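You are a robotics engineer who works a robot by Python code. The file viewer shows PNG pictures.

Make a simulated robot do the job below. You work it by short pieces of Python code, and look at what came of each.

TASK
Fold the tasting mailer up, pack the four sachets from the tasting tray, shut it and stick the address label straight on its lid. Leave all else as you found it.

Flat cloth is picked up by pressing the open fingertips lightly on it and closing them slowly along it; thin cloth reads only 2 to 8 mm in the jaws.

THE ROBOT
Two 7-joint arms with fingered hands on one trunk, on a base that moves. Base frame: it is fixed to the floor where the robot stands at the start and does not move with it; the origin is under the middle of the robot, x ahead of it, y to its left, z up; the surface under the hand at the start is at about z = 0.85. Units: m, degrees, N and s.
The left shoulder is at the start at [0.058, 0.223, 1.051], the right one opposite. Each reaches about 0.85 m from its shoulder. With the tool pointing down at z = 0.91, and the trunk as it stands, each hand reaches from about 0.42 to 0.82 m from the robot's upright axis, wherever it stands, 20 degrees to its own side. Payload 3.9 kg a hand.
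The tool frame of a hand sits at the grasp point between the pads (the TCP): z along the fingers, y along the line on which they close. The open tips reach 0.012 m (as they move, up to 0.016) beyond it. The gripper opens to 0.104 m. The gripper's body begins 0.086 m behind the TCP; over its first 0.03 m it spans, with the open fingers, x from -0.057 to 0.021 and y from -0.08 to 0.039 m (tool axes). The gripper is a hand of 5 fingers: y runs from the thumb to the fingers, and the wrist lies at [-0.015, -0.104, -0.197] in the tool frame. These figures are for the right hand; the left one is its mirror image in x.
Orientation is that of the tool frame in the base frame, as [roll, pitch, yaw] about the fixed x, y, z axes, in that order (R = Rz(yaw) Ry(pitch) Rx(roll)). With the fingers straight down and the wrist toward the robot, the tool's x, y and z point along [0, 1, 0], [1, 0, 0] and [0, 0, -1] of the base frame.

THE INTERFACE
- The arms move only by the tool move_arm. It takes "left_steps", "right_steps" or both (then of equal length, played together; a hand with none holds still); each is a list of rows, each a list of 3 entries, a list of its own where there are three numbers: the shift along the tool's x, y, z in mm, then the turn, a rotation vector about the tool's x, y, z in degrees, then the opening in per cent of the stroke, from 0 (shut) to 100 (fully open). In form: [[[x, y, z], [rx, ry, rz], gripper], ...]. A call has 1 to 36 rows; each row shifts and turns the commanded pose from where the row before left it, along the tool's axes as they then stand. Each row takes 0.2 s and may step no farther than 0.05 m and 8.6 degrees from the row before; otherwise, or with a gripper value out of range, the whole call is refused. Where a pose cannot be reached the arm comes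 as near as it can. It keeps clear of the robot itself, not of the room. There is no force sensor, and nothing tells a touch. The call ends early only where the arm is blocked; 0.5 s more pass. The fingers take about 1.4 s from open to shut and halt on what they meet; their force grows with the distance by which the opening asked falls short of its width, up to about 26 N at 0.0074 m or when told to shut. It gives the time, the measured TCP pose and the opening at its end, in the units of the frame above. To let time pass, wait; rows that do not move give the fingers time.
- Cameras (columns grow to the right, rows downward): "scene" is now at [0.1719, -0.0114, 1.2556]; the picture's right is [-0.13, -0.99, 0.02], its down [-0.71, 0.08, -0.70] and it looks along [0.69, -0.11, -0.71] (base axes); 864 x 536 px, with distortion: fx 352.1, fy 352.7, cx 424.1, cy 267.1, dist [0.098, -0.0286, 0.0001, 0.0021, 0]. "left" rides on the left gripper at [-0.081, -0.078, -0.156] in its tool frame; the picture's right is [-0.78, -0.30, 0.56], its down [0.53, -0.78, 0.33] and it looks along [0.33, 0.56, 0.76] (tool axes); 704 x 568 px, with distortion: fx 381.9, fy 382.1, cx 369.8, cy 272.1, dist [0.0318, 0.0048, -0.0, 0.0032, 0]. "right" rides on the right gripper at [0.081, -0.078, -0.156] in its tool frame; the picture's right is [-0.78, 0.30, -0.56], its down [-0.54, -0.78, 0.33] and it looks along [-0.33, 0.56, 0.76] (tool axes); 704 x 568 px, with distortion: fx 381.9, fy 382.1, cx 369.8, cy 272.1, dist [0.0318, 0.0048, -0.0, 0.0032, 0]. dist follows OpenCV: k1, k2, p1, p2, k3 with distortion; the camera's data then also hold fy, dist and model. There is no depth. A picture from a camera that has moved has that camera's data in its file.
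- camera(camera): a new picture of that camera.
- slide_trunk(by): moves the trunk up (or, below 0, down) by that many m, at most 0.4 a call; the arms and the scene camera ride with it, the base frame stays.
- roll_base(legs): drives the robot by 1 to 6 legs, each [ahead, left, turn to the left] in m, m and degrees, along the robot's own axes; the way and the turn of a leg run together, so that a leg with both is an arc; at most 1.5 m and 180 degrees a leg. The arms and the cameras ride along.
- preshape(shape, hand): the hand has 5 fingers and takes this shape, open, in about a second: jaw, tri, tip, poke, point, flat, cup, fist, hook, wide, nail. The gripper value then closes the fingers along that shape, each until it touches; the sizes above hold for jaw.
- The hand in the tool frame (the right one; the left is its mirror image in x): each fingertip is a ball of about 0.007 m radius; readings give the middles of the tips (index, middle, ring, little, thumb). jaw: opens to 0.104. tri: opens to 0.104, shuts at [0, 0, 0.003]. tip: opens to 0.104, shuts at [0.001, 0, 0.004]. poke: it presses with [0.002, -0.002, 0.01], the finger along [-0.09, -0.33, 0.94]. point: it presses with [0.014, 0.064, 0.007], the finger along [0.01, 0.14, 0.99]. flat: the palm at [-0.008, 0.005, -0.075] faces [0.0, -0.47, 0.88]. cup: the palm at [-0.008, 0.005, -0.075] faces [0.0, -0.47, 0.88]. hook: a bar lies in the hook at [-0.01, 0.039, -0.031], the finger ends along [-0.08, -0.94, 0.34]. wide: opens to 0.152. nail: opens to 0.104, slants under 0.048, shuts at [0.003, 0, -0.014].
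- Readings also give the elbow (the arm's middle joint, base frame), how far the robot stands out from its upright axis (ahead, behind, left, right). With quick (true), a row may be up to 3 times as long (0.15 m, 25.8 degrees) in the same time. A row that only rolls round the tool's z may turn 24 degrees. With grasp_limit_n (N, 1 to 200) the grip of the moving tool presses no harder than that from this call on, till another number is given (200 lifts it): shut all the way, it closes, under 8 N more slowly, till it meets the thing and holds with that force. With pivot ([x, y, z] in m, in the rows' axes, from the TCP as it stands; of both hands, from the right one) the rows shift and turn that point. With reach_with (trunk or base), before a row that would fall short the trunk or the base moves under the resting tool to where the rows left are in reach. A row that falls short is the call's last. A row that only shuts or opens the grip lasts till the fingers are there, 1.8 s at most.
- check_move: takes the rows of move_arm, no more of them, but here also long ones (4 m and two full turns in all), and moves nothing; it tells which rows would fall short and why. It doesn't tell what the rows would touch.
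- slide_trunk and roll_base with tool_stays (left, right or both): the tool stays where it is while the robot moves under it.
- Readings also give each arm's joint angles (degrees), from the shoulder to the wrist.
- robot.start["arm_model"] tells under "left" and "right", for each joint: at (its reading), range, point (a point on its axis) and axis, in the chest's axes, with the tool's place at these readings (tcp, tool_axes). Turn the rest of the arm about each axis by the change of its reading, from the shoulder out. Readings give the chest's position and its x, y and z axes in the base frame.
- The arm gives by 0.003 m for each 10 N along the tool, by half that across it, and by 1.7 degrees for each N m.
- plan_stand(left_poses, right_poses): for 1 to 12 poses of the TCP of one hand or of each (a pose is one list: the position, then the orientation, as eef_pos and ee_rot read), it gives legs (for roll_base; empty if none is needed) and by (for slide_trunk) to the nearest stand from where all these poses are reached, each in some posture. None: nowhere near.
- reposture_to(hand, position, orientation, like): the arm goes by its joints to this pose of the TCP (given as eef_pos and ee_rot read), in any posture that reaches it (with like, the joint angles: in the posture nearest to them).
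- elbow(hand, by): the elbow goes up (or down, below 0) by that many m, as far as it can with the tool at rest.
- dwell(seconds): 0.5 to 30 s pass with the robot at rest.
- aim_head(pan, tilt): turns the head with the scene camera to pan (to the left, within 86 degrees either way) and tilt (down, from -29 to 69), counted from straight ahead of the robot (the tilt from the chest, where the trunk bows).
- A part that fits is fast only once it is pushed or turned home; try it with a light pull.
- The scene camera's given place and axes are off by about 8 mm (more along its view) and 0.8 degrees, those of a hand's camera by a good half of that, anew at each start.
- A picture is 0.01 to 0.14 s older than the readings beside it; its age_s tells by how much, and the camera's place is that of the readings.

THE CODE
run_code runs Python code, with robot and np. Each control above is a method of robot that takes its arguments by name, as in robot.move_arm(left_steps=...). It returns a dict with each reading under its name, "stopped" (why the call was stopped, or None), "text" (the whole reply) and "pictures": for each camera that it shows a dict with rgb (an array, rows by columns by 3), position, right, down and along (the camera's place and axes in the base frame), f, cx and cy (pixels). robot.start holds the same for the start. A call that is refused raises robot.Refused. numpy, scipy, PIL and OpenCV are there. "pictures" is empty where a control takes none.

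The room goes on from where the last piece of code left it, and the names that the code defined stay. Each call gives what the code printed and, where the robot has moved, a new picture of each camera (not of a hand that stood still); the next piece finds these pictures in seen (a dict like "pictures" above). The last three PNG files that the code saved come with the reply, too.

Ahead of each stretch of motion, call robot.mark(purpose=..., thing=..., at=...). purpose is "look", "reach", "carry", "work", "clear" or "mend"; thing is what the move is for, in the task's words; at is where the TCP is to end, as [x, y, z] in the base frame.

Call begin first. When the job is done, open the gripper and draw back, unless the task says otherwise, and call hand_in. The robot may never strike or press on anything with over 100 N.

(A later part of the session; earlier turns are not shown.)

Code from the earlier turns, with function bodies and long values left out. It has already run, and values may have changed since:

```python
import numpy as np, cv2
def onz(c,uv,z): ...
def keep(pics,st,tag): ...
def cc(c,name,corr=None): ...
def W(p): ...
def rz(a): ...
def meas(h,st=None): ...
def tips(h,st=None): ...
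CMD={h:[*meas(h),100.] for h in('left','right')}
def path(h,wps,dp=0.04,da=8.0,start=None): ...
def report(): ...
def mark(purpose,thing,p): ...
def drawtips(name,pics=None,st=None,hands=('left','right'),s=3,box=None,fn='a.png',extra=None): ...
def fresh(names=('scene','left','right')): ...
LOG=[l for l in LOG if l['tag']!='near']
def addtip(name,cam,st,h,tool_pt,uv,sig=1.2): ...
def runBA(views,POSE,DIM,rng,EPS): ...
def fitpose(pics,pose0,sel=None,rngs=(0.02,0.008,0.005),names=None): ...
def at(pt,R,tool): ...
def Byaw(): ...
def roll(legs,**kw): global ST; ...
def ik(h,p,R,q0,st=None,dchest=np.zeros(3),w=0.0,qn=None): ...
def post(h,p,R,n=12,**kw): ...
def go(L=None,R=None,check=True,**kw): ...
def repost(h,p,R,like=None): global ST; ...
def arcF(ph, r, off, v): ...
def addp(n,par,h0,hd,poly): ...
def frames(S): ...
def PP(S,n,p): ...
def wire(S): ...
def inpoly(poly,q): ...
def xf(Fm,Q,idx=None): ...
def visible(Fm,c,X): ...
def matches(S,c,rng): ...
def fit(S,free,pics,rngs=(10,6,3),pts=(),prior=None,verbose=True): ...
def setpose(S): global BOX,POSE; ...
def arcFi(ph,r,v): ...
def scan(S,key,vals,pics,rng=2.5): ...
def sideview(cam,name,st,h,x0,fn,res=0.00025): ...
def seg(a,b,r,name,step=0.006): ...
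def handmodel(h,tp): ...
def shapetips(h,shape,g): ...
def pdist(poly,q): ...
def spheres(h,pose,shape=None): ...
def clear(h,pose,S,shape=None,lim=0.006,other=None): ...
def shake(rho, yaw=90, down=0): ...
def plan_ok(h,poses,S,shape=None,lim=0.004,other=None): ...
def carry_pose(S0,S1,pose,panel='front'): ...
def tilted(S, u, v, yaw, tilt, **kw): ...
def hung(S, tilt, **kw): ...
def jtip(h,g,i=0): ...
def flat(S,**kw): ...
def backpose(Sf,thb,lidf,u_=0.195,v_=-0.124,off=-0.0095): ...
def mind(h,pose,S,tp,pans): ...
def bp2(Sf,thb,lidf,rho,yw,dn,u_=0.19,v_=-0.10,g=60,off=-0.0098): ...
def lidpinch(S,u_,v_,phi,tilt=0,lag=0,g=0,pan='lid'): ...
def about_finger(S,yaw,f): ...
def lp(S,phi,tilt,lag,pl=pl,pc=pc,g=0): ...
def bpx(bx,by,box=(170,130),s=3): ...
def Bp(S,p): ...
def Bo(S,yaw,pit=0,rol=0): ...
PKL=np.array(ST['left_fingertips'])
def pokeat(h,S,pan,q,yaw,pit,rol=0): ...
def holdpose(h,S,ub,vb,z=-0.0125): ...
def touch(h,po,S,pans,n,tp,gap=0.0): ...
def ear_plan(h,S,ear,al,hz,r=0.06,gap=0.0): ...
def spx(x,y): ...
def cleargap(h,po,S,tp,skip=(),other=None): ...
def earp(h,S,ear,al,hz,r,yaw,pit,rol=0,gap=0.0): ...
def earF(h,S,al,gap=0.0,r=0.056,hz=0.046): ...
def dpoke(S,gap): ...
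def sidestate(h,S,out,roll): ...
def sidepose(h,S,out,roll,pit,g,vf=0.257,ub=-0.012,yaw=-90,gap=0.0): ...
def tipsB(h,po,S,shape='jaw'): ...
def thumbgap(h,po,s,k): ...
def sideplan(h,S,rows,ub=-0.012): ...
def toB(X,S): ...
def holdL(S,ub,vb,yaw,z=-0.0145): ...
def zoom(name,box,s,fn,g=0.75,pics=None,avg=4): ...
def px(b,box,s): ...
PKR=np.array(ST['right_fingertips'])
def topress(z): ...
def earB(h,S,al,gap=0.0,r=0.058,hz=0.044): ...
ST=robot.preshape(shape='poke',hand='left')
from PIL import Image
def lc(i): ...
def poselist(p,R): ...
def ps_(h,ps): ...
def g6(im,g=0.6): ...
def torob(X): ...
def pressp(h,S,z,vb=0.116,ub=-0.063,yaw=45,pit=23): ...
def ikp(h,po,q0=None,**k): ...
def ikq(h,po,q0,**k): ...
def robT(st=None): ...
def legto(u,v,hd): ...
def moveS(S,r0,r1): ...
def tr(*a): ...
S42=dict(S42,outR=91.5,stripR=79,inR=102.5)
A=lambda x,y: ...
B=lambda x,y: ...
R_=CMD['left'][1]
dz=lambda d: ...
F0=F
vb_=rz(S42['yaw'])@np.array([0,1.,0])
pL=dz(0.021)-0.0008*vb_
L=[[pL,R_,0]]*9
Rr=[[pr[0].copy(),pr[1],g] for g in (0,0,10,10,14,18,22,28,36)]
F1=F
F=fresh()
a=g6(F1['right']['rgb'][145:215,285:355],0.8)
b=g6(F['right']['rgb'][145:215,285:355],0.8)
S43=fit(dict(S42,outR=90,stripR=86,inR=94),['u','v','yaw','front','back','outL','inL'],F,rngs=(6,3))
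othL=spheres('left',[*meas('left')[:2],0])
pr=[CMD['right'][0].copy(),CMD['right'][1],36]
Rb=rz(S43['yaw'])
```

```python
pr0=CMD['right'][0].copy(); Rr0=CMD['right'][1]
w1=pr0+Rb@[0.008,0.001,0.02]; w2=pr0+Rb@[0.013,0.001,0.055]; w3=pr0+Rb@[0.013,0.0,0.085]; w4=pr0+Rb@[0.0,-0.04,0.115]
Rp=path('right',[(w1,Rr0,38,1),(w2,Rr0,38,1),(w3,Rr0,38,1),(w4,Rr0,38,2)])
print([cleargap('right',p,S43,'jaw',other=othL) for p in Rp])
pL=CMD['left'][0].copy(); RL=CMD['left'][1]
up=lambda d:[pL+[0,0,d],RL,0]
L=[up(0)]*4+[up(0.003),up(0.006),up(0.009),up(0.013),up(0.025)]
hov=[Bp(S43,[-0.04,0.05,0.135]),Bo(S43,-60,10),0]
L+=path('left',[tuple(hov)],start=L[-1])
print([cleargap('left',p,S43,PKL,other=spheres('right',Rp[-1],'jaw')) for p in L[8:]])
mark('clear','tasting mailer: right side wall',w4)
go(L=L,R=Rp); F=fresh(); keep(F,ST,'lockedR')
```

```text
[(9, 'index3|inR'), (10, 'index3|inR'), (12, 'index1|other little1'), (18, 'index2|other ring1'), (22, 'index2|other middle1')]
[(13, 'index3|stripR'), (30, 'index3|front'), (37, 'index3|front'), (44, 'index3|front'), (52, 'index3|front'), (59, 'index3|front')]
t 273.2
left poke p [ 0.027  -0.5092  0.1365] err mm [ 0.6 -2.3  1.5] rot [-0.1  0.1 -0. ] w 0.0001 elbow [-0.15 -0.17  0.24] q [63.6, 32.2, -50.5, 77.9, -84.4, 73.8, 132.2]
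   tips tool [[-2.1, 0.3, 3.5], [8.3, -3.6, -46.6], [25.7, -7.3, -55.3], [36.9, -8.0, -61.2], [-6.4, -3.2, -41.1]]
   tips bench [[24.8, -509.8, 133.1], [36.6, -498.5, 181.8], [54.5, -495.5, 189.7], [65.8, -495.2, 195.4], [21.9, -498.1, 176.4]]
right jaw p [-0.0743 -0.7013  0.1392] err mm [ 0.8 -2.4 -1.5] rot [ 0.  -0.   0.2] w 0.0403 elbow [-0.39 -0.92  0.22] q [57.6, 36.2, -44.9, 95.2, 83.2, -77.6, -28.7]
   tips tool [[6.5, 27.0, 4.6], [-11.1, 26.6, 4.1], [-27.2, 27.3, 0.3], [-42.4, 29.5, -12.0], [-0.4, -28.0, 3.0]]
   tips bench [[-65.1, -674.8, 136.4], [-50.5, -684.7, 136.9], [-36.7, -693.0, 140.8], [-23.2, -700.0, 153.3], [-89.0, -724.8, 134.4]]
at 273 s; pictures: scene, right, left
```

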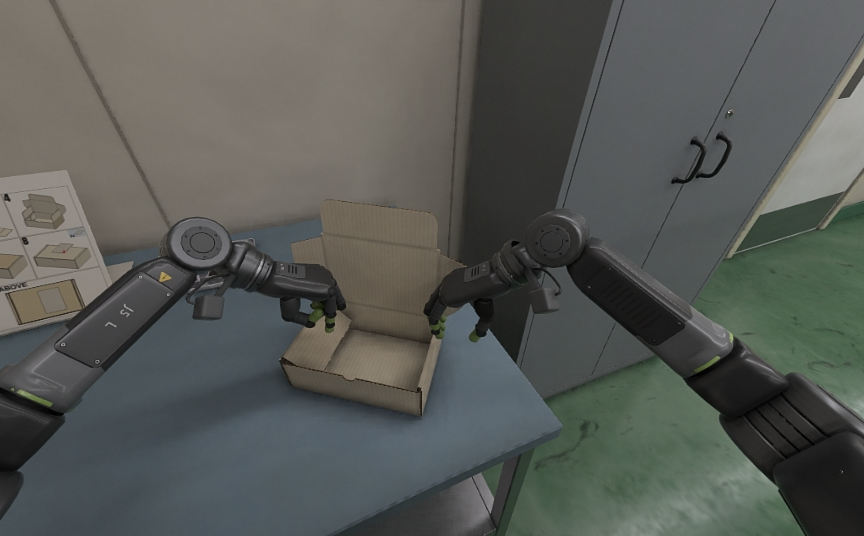

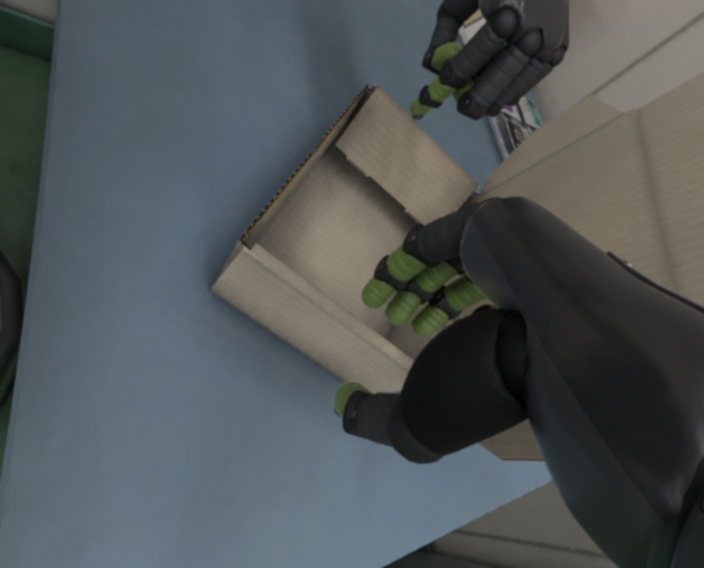

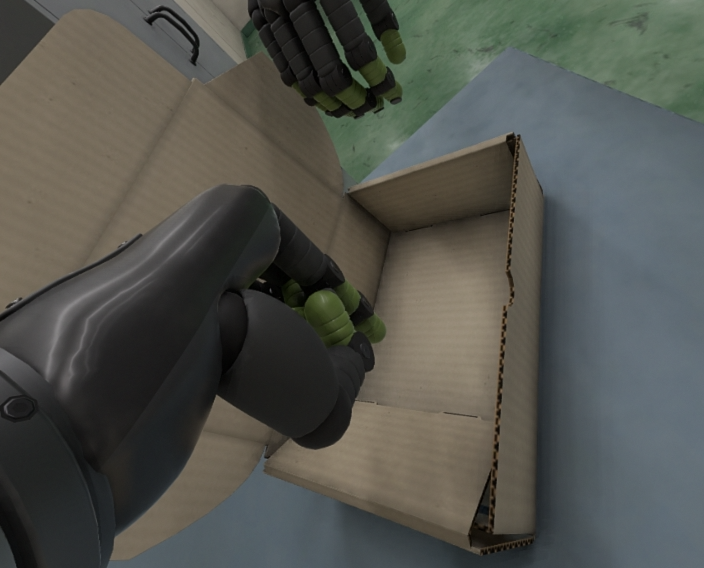

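```python
zoom('left',(380,185,520,250),10,'a.png',avg=8)
zoom('left',(440,470,545,565),10,'b.png',avg=4)
zoom('right',(200,215,300,315),10,'c.png',avg=4)
```

```text
at 273 s; pictures: a.png, b.png, c.png
```

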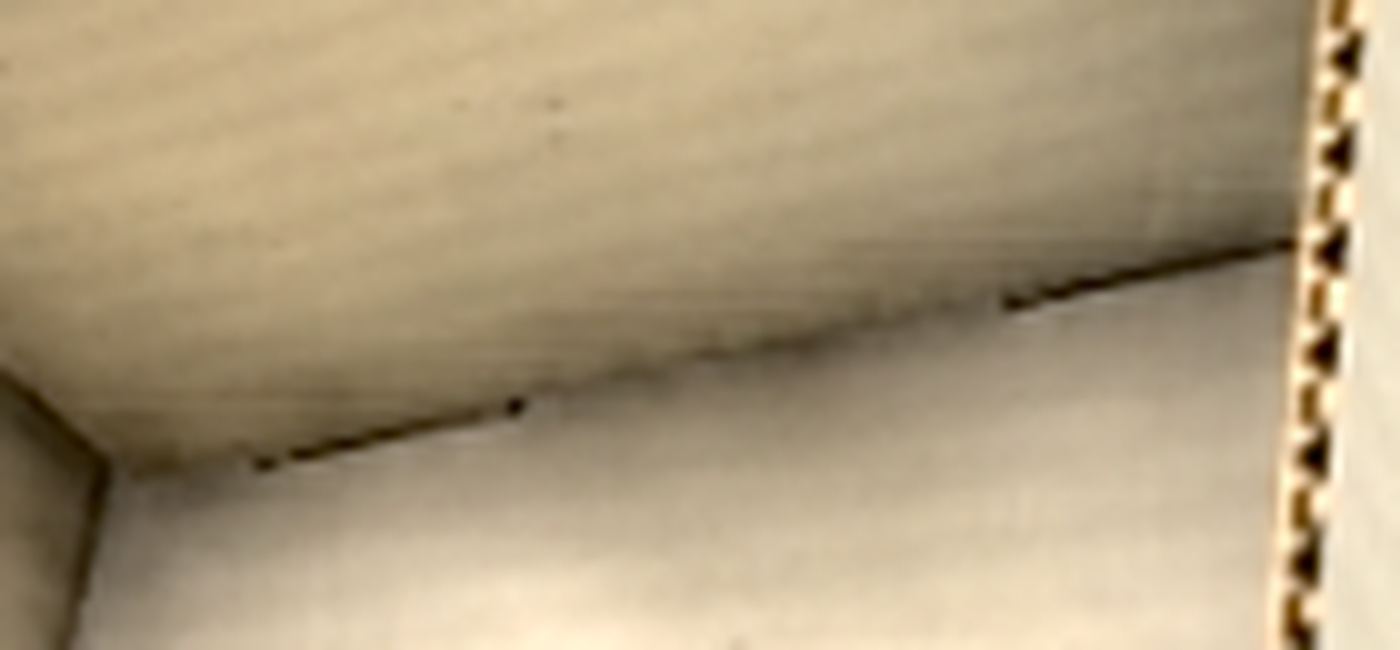

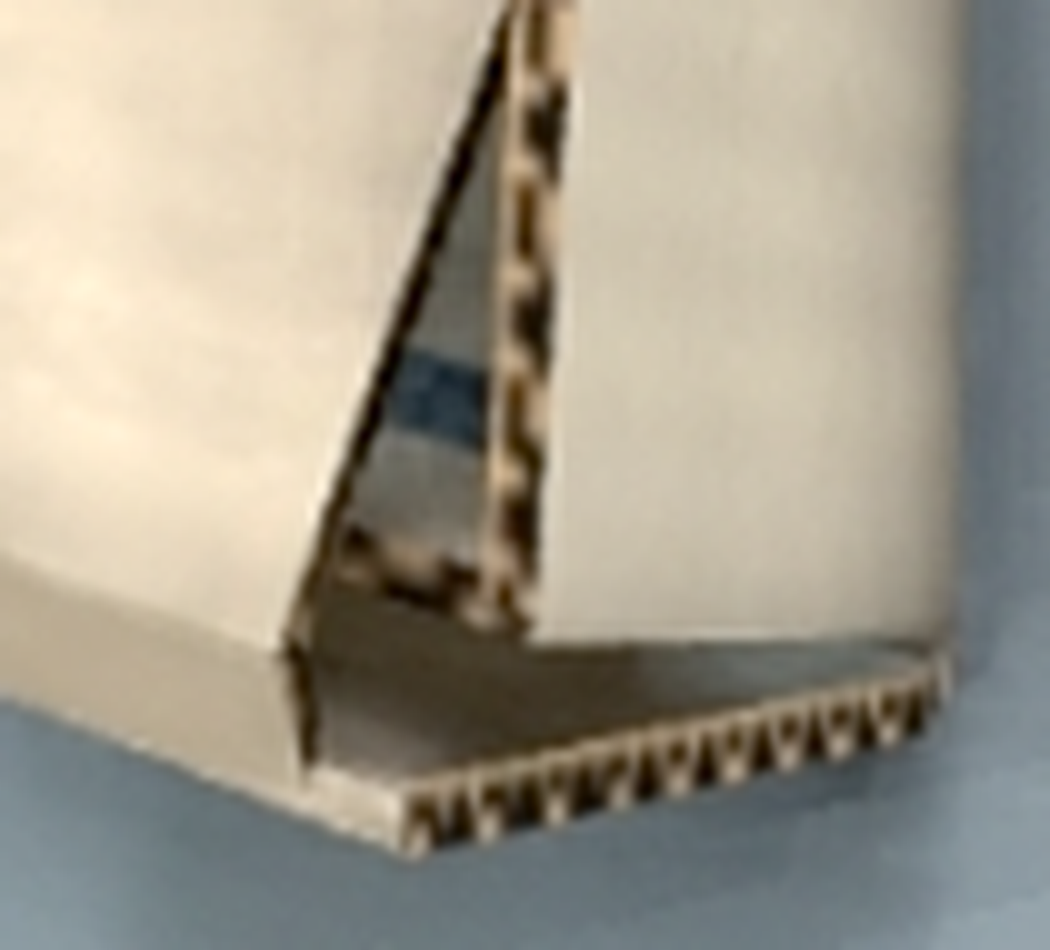

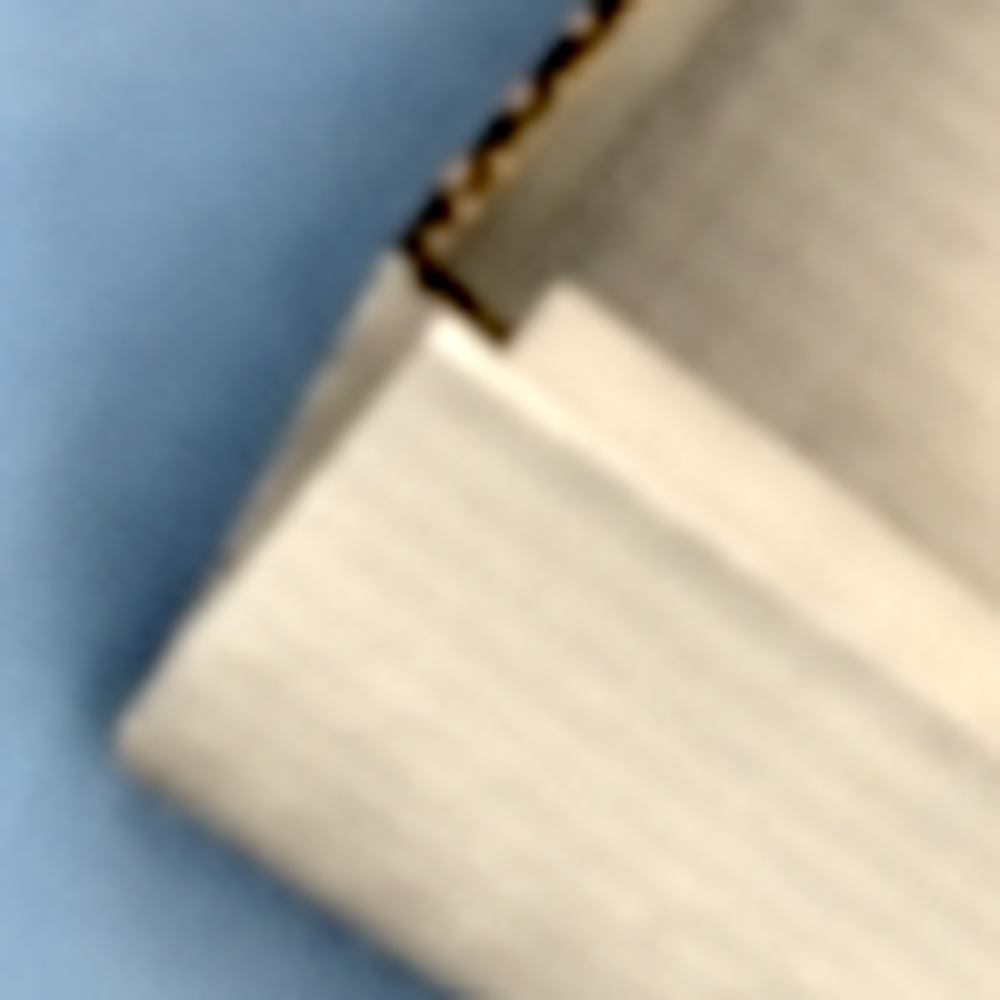

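```python
zoom('right',(285,195,375,275),12,'a.png',pics={'right':LOG[26]['cam']})
zoom('right',(300,200,390,280),12,'b.png',pics={'right':LOG[23]['cam']})
zoom('left',(440,185,530,225),14,'c.png',pics={'left':LOG[28]['cam']})
S44=fit(S43,['u','v','yaw','front','back','outL','inL','outR'],F,rngs=(6,3))
cl=cc(F['left'],'left'); print(toB(cl['position'],S44))
for uv in [(405.5,231),(431.2,225.1),(480.3,214.9)]: print(toB(onz(cl,uv,0.8528),S44).round(4))
```

```text
([('scene', 347, 0.37), ('left', 283, 0.6), ('right', 267, 0.48)], [])
{'u': (0.0291, 0.2), 'v': (-0.5717, 0.2), 'yaw': (-36.9, 0.1), 'front': (86.5, 0.2), 'back': (86.8, 0.2), 'outL': (85.6, 0.2), 'inL': (70.1, 0.4), 'outR': (90.5, 0.2)}
[-0.16215619  0.10384488  0.27254575]
[[ 0.0572 -0.113   0.0028]]
[[ 0.0262 -0.1134  0.0028]]
[[-0.0255 -0.113   0.0028]]
at 273 s; pictures: a.png, b.png, c.png
```

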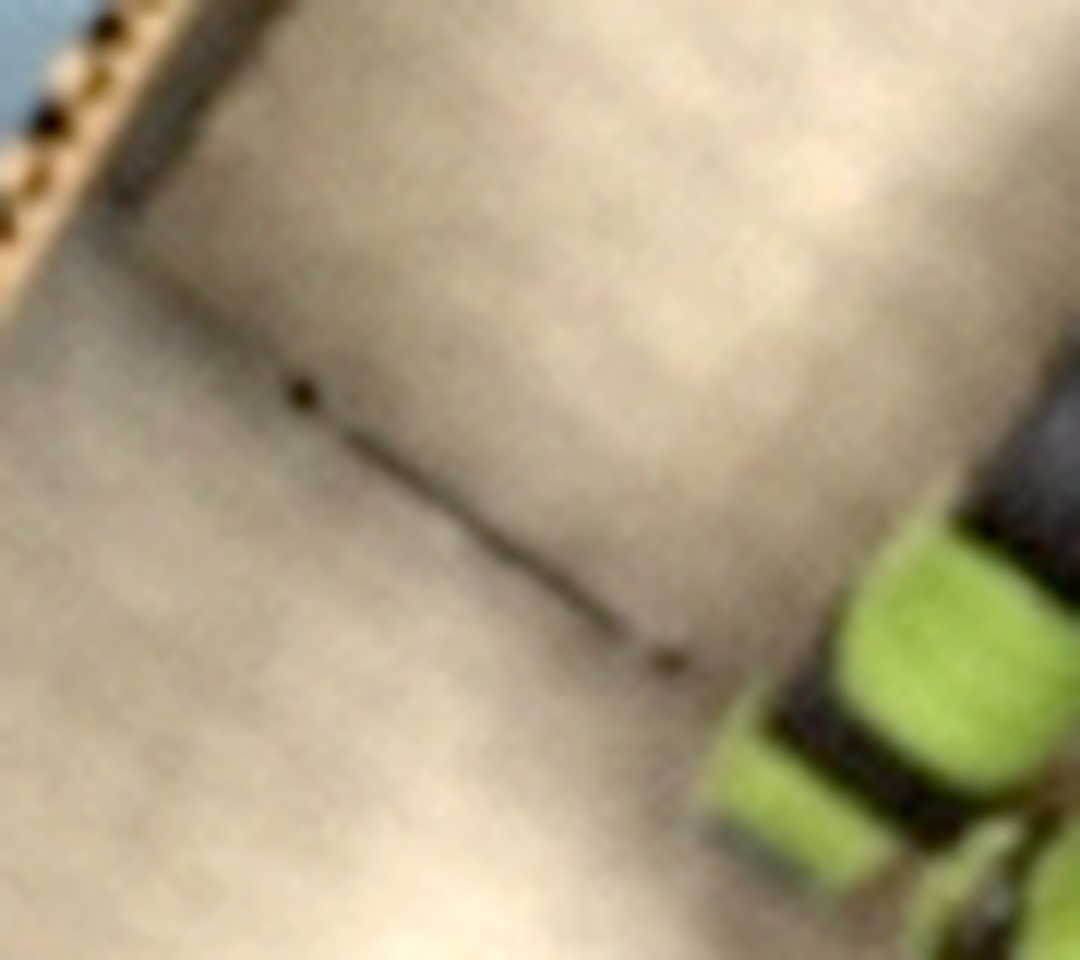

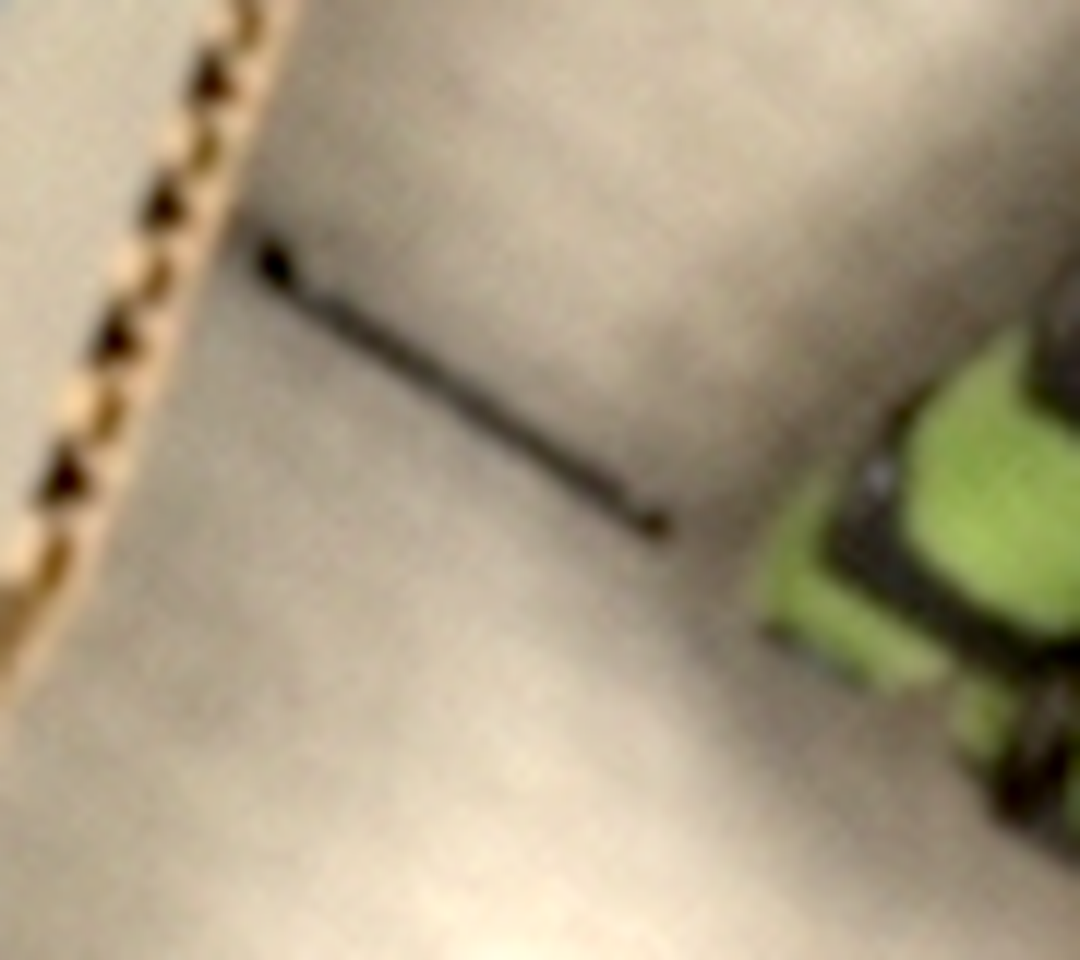

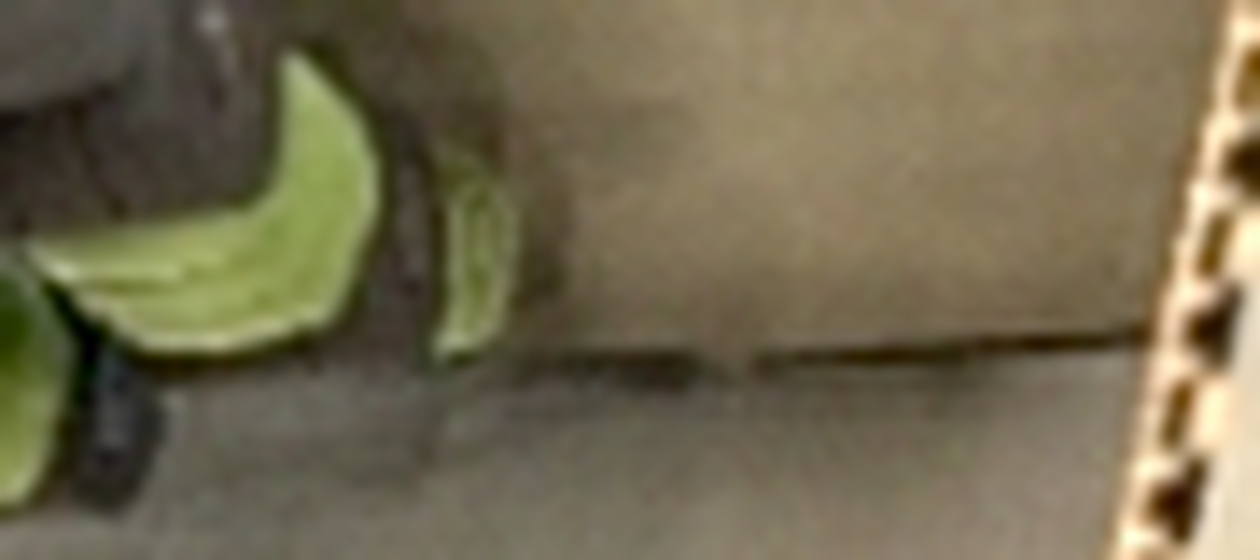

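```python
r0=robT(); qL=np.array(ST['left_joint angles']); qR=np.array(ST['right_joint angles'])
for r1 in [r0,(-0.475,-0.44,-22),(-0.475,-0.41,-24),(-0.47,-0.39,-27)]:
    S=moveS(S44,np.array(r1),r0); o=[]
    for po,s in sideplan('left',S,[(88,138,12,None,0.252,-84),(90,175,4,None,0.268,-87)],ub=-0.008):
        q,e,el,wr,m=ikq('left',po,qL); o.append((int(m),round(e),int(q[3])))
    q2,e2,el2,wr2,m2=ikq('right',pressp('right',S,0.085),qR)
    print(r1,o,'pressR',int(m2),q2.round())
for po,s in sideplan('left',S44,[(86,136,12,None,0.252,-84),(89,150,9,None,0.256,-85),(90,165,6,None,0.262,-86),(90,175,4,None,0.268,-87)],ub=-0.008):
    print(toB(W(po[0]),S44).round(4),po[2],clear('left',po,s,'jaw',lim=0.008))
```

```text
[ -0.5156633   -0.45692872 -15.87624788] [(5, 6, 7), (5, 11, 7)] pressR 19 [ 51.  -4. -63.  82.   1. -64.  49.]
(-0.475, -0.44, -22) [(34, 0, 53), (33, 0, 50)] pressR 22 [ 61.  -0. -81.  89.   8. -65.  63.]
(-0.475, -0.41, -24) [(34, 0, 53), (35, 0, 49)] pressR 25 [ 60.   2. -78.  90.   9. -62.  59.]
(-0.47, -0.39, -27) [(37, 0, 57), (36, 0, 54)] pressR 25 [ 62.   3. -80.  91.  12. -60.  59.]
[-0.011   0.1098  0.0553] 42 {'thumb3|outL': 0, 'middle3|inL': 0, 'thumb2|outL': 1, 'index3|inL': 1, 'thumb2|stripL': 2, 'ring3|inL': 2, 'thumb3|stripL': 6}
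[-0.0102  0.1091  0.042 ] 36 {'thumb3|outL': 0, 'middle3|inL': 0, 'thumb2|outL': 1, 'ring3|inL': 1, 'index3|inL': 1, 'thumb3|earFL': 4, 'thumb2|stripL': 4}
[-0.0095  0.1132  0.0291] 27 {'thumb3|outL': 0, 'middle3|inL': 0, 'thumb1|outL': 1, 'thumb2|outL': 1, 'ring3|inL': 1, 'index3|inL': 1, 'thumb1|stripL': 2}
[-0.0089  0.1173  0.0201] 18 {'thumb3|outL': -1, 'ring3|inL': 0, 'middle3|inL': 0, 'thumb1|outL': 1, 'thumb2|outL': 1, 'little3|inL': 1, 'index3|inL': 1}
at 273 s; pictures: none, as the robot has not moved
```

```python
mark('reach','tasting mailer: left side wall',CMD['left'][0])
roll([legto(-0.475,-0.41,-24)],tool_stays='both')
ST=robot.preshape(shape='jaw',hand='left'); CMD['left'][2]=100
ST=robot.preshape(shape='poke',hand='right'); CMD['right'][2]=0
report(); F=fresh()
zoom('left',(380,185,520,250),10,'a.png',avg=8)
```

```text
robot [-0.479 -0.414  0.   ] -23.57624787980942 [0.562, 0.353, 0.506, 0.475]
left jaw p [ 0.027  -0.5082  0.1359] err mm [ 0.3  0.2 -0.2] rot [-0.1 -0.   0. ] w 0.0977 elbow [-0.09 -0.12  0.23] q [58.7, 40.8, -49.9, 94.0, -89.1, 67.5, 146.7]
   tips tool [[-5.9, 54.7, 3.9], [10.7, 59.1, 4.6], [26.7, 60.2, -0.4], [43.6, 57.5, -18.2], [-0.5, -59.9, 1.2]]
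   tips bench [[14.9, -561.7, 141.5], [30.9, -568.1, 141.5], [46.7, -570.1, 146.6], [64.2, -566.4, 163.7], [33.2, -449.7, 124.4]]
right poke p [-0.0738 -0.698   0.1399] err mm [0.3 0.3 0.1] rot [0. 0. 0.] w 0.0 elbow [-0.4  -0.88  0.22] q [58.6, 34.0, -45.4, 92.5, 86.9, -80.5, -36.1]
   tips tool [[2.5, 5.1, 4.0], [-10.3, -4.2, -42.5], [-25.1, -6.9, -48.6], [-37.6, -7.9, -55.9], [11.2, 1.3, -38.9]]
   tips bench [[-73.0, -692.1, 136.3], [-68.8, -709.4, 182.0], [-57.9, -720.0, 187.9], [-48.1, -727.9, 195.1], [-83.9, -693.1, 178.8]]
at 281 s; pictures: scene, right, left, a.png
```

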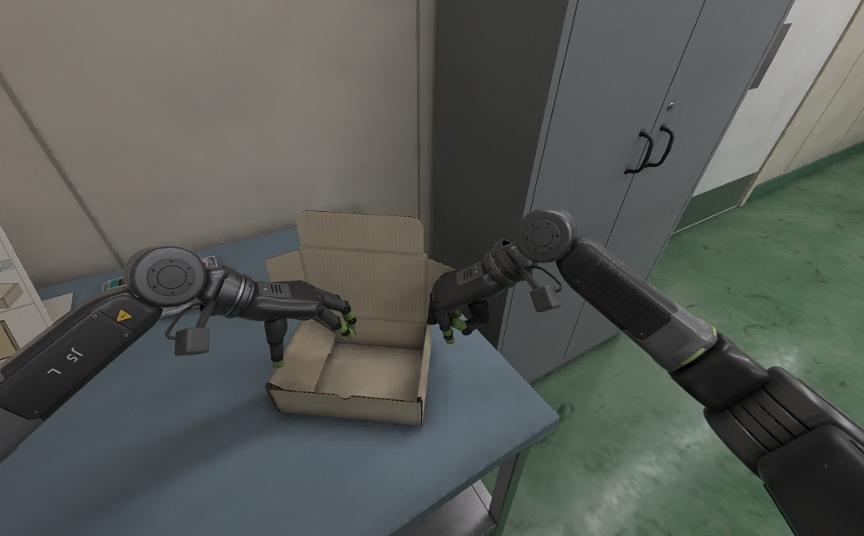

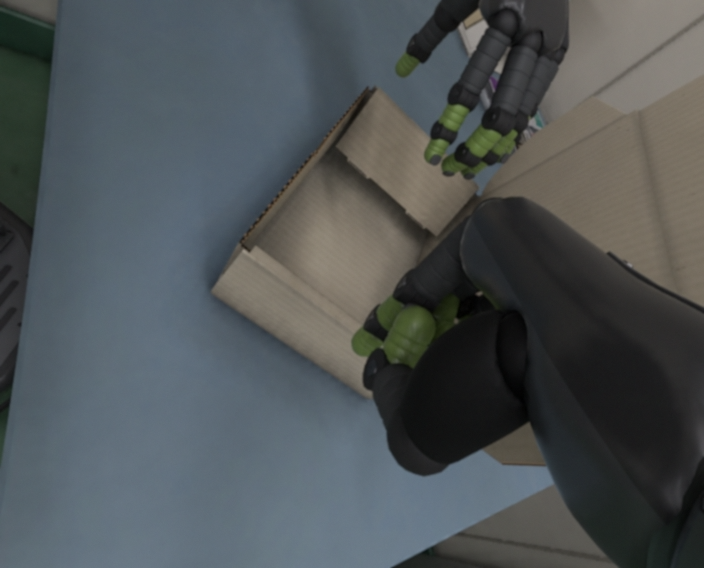

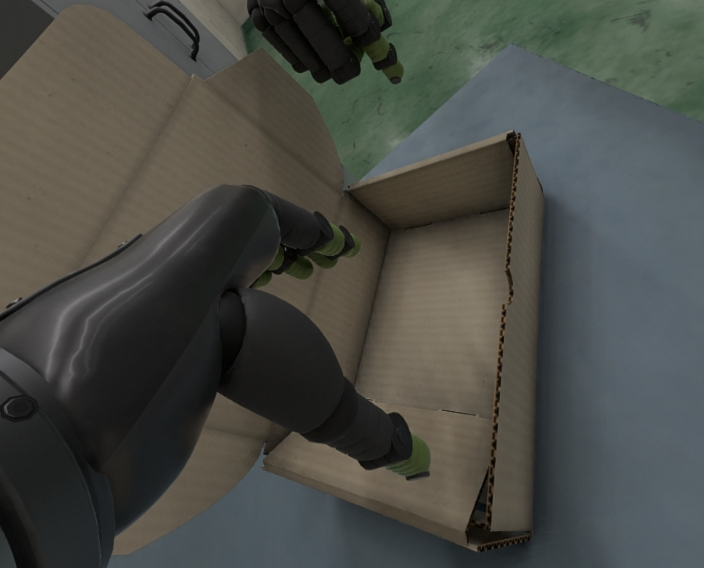

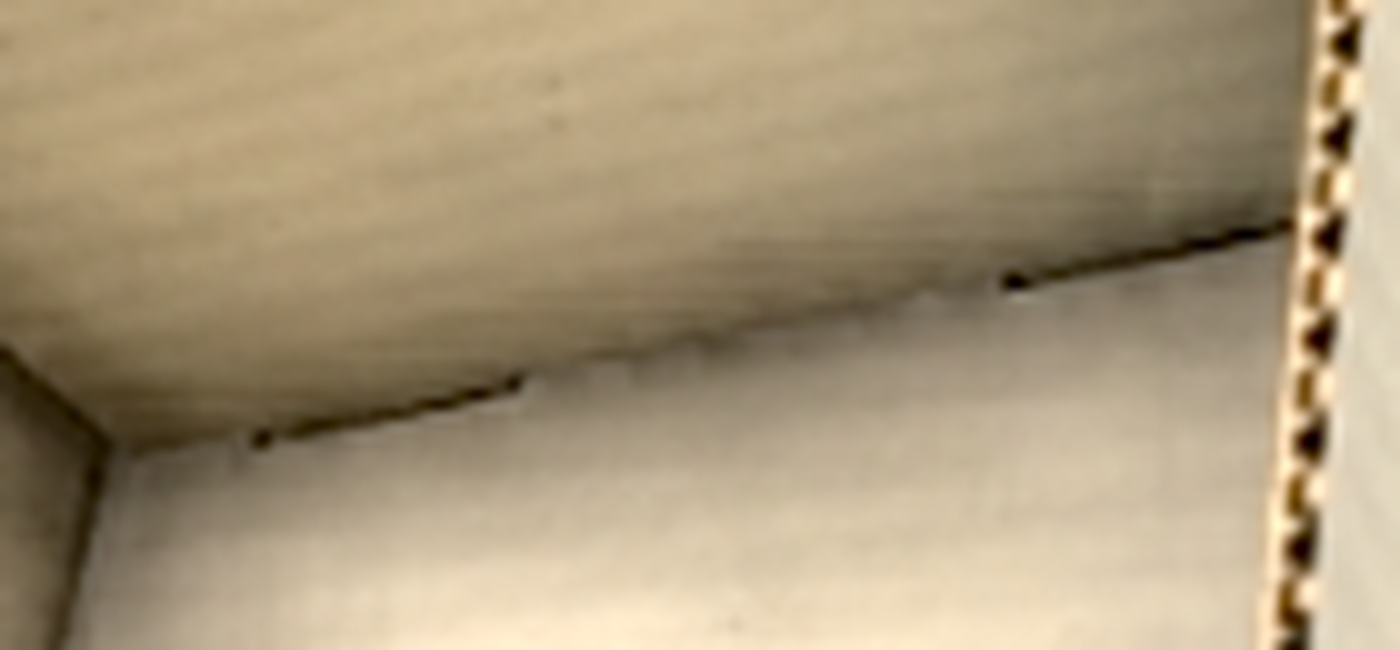

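```python
keep(F,ST,'lockedR2')
S45=fit(S44,['u','v','yaw','front','back','outL','inL','outR','lid','dustL','dustR'],F,rngs=(6,3))
rl=S45['stripL']+S45['inL']; print(rl)
plan=sideplan('left',S45,[(86,rl,12,None,0.252,-84),(88,150,9,None,0.256,-85),(90,165,6,None,0.262,-86),(90,175,4,None,0.268,-87)],ub=-0.008)
P1=plan[0][0]
A0=[P1[0]+[0,0,0.055],P1[1],66]; A1=[P1[0]+[0,0,0.012],P1[1],56]
L=path('left',[tuple(A0),(A1[0],A1[1],A1[2],2)])
stage=[Bp(S45,[-0.06,-0.02,0.115]),Bo(S45,52,20),0]
Rp=path('right',[tuple(stage)])
n=max(len(L),len(Rp)); print(len(L),len(Rp))
for i in range(n):
    a=L[min(i,len(L)-1)]; b=Rp[min(i,len(Rp)-1)]
    print(toB(W(a[0]),S45).round(3),round(a[2]),cleargap('left',a,S45,'jaw',other=spheres('right',b,PKR)),cleargap('right',b,S45,PKR))
print([ (toB(W(p[0]),S45).round(4).tolist(),p[2]) for p,s in plan])
```

```text
([('scene', 371, 0.67), ('left', 331, 0.55), ('right', 254, 0.31)], [])
{'u': (0.0294, 0.2), 'v': (-0.5717, 0.2), 'yaw': (-37.0, 0.1), 'front': (86.2, 0.2), 'back': (88.8, 0.7), 'outL': (86.2, 0.2), 'inL': (68.9, 0.5), 'outR': (89.9, 0.2), 'lid': (-2.7, 0.9), 'dustL': (1.4, 1.0), 'dustR': (-0.7, 1.1)}
134.86916575346262
6 6
[-0.033  0.064  0.13 ] 92 (28, 'thumb3|inL') (48, 'index3|stripR')
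[-0.026  0.079  0.124] 83 (21, 'thumb3|stripL') (41, 'index3|stripR')
[-0.018  0.094  0.117] 74 (19, 'thumb3|stripL') (44, 'index3|stripR')
[-0.011  0.109  0.111] 66 (21, 'thumb3|stripL') (52, 'index3|front')
[-0.011  0.109  0.09 ] 61 (8, 'thumb3|outL') (43, 'index3|front')
[-0.011  0.109  0.068] 56 (6, 'thumb2|outL') (34, 'index3|front')
[([-0.011, 0.1094, 0.0562], 42), ([-0.0102, 0.1098, 0.0427], 36), ([-0.0095, 0.1132, 0.0291], 27), ([-0.0089, 0.1173, 0.0201], 18)]
at 281 s; pictures: none, as the robot has not moved
```

```python
mark('reach','tasting mailer: left side wall',A1[0])
go(L=L,R=Rp); F=fresh()
drawtips('right',pics=F,box=(250,60,620,400),s=3,fn='a.png',extra=wire(S45))
drawtips('left',pics=F,box=(200,100,620,500),s=3,fn='b.png',extra=wire(S45))
print(toB(W(tips('left')),S45).round(4))
```

```text
t 283.7
left jaw p [ 0.0862 -0.477   0.0691] err mm [-0.2  0.7  0.9] rot [-0.2 -0.   0. ] w 0.0543 elbow [-0.07 -0.18  0.23] q [62.4, 29.8, -50.3, 55.7, -75.4, 86.5, 98.7]
   tips tool [[-5.3, 33.7, 3.5], [12.0, 34.7, 3.9], [26.7, 36.7, -0.5], [41.8, 38.6, -11.2], [0.2, -31.6, 3.4]]
   tips bench [[64.3, -503.1, 72.8], [78.6, -512.9, 72.6], [90.6, -521.4, 77.3], [103.8, -528.8, 88.2], [101.9, -451.2, 59.1]]
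right poke p [-0.0308 -0.5503  0.1156] err mm [-0.3  1.3  0.6] rot [ 0.   0.1 -0. ] w 0.0 elbow [-0.39 -0.79  0.13] q [42.2, 18.1, -51.8, 114.3, 23.1, -68.9, 27.7]
   tips tool [[3.0, 0.4, 3.4], [-8.8, -3.2, -47.3], [-25.0, -6.8, -54.5], [-37.4, -9.3, -62.3], [6.2, -3.4, -40.9]]
   tips bench [[-30.1, -547.0, 112.5], [-47.1, -563.9, 158.9], [-48.5, -581.1, 164.4], [-50.1, -594.4, 170.9], [-49.0, -548.9, 152.9]]
[[-0.0134  0.0758  0.0728]
 [ 0.004   0.0766  0.0726]
 [ 0.0187  0.0771  0.0773]
 [ 0.0337  0.0791  0.0882]
 [-0.0145  0.1399  0.0591]]
at 284 s; pictures: scene, right, left, a.png, b.png
```

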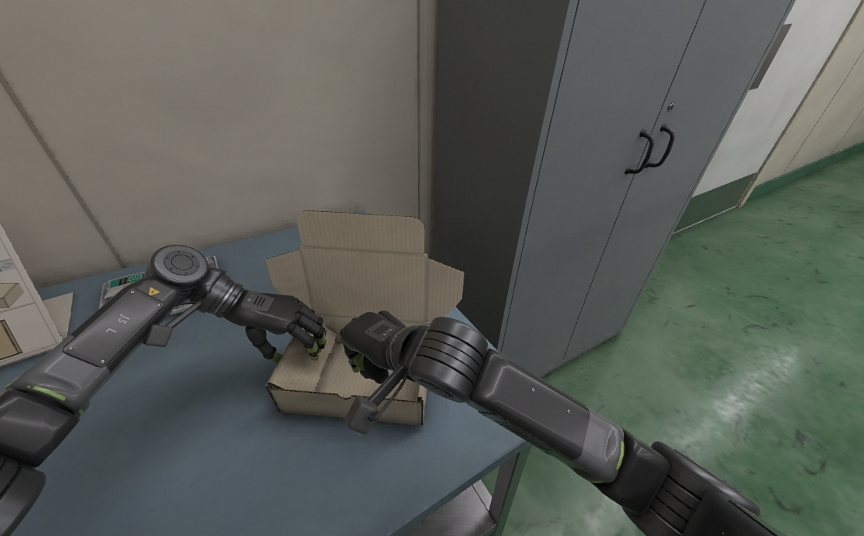

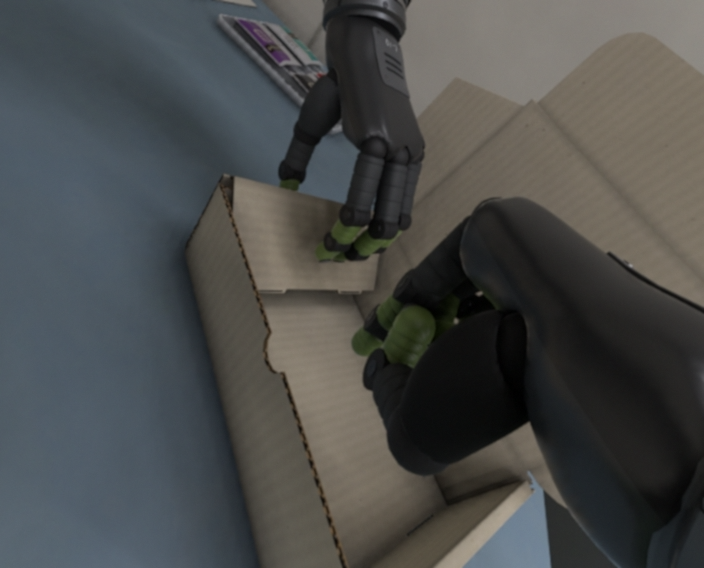

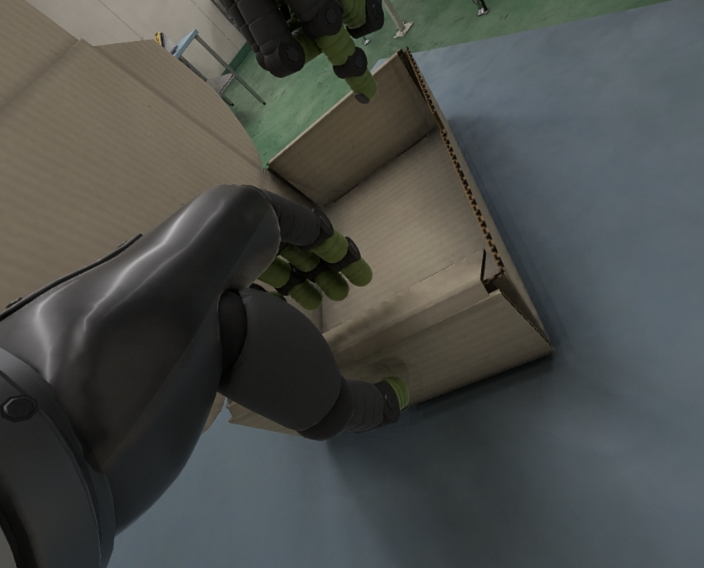

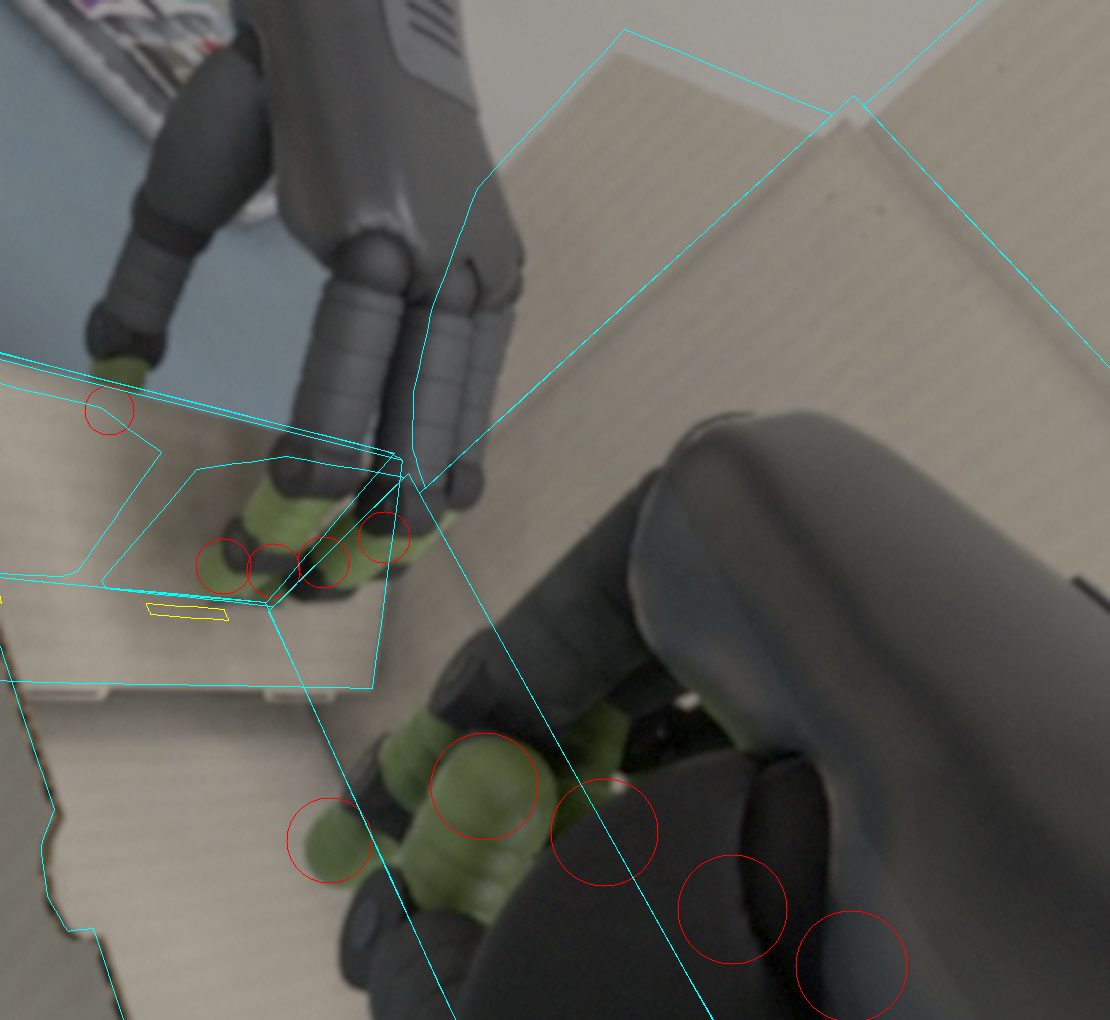

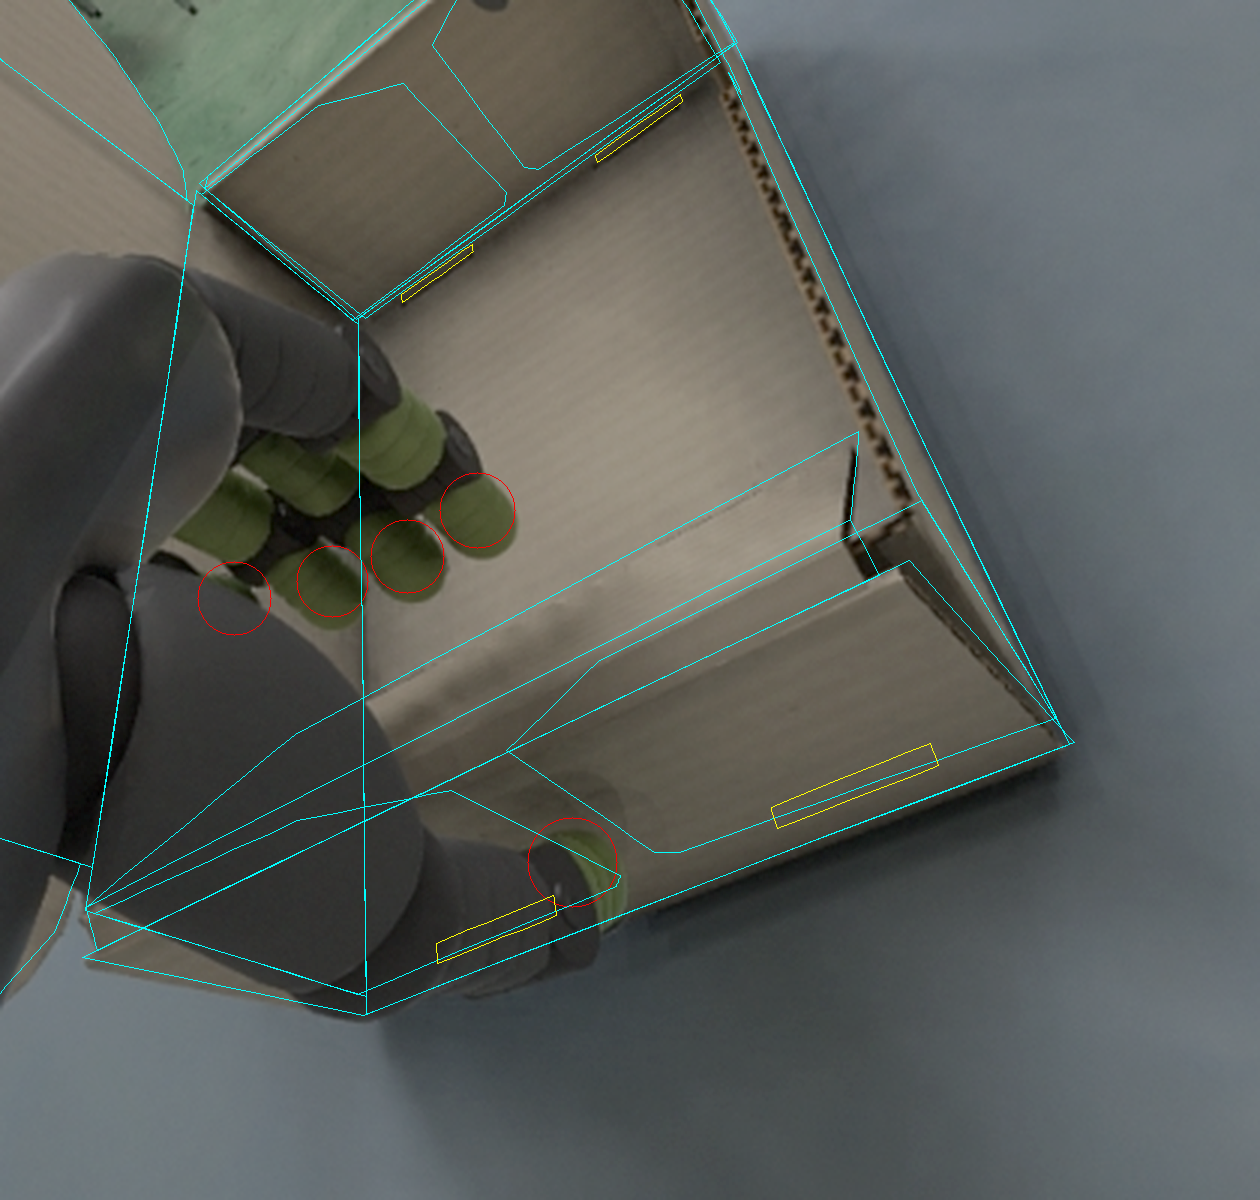

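```python
L=path('left',[(p[0],p[1],p[2],2 if i else 1) for i,(p,s) in enumerate(plan)])
last=L[-1]; L+=[[last[0],last[1],0]]*8
Sl=dict(S45,outL=90,stripL=80,inL=100)
pre=pressp('right',Sl,0.098,vb=0.116,ub=-0.062)
Rp=[list(CMD['right'])]*9+path('right',[(pre[0],pre[1],0,5)])
print(len(L),len(Rp),[cleargap('right',b,Sl,PKR,other=spheres('left',[last[0],last[1],12],'jaw')) for b in Rp[8:]])
mark('work','tasting mailer: roll the left side in',last[0])
go(L=L,R=Rp); F=fresh()
zoom('right',(220,200,470,450),4,'a.png'); zoom('left',(250,40,500,290),4,'b.png')
print(toB(W(tips('left')),S45).round(4),toB(W(tips('right')),S45).round(4)[0])
```

```text
15 14 [(34, 'index3|front'), (32, 'index3|front'), (30, 'index3|front'), (27, 'index3|front'), (23, 'index2|other palm'), (10, 'index3|stripL')]
t 288.4
left jaw p [ 0.0933 -0.4715  0.0211] err mm [0.5 1.2 1. ] rot [-0.2  0.  -0.2] w 0.011 elbow [-0.07 -0.2   0.22] q [62.8, 26.9, -55.2, 50.9, -81.3, 85.3, 94.3]
   tips tool [[-6.6, 12.1, 2.9], [11.0, 13.5, 2.8], [26.9, 13.7, -1.2], [43.2, 13.9, -13.1], [-1.5, -5.4, 0.6]]
   tips bench [[81.0, -478.0, 19.1], [94.8, -489.0, 19.3], [108.1, -497.7, 23.3], [122.0, -506.2, 35.2], [95.0, -466.2, 20.1]]
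right poke p [ 0.048  -0.4466  0.1028] err mm [-1.1 -2.   2.3] rot [-0.   0.1  0.1] w 0.0 elbow [-0.32 -0.69  0.13] q [46.0, -2.6, -60.7, 92.9, 3.4, -66.3, 40.1]
   tips tool [[3.0, 0.4, 3.4], [-8.8, -3.2, -47.3], [-25.0, -6.8, -54.5], [-37.4, -9.3, -62.3], [6.2, -3.4, -40.9]]
   tips bench [[49.2, -443.4, 99.8], [28.0, -458.4, 145.1], [24.2, -475.3, 150.3], [20.6, -488.3, 156.4], [28.2, -443.2, 139.1]]
[[-0.0151  0.1059  0.0191]
 [ 0.0025  0.1055  0.0193]
 [ 0.0184  0.1065  0.0233]
 [ 0.0347  0.108   0.0352]
 [-0.011   0.1238  0.0201]] [-0.0613  0.1145  0.0998]
at 288 s; pictures: scene, right, left, a.png, b.png
```

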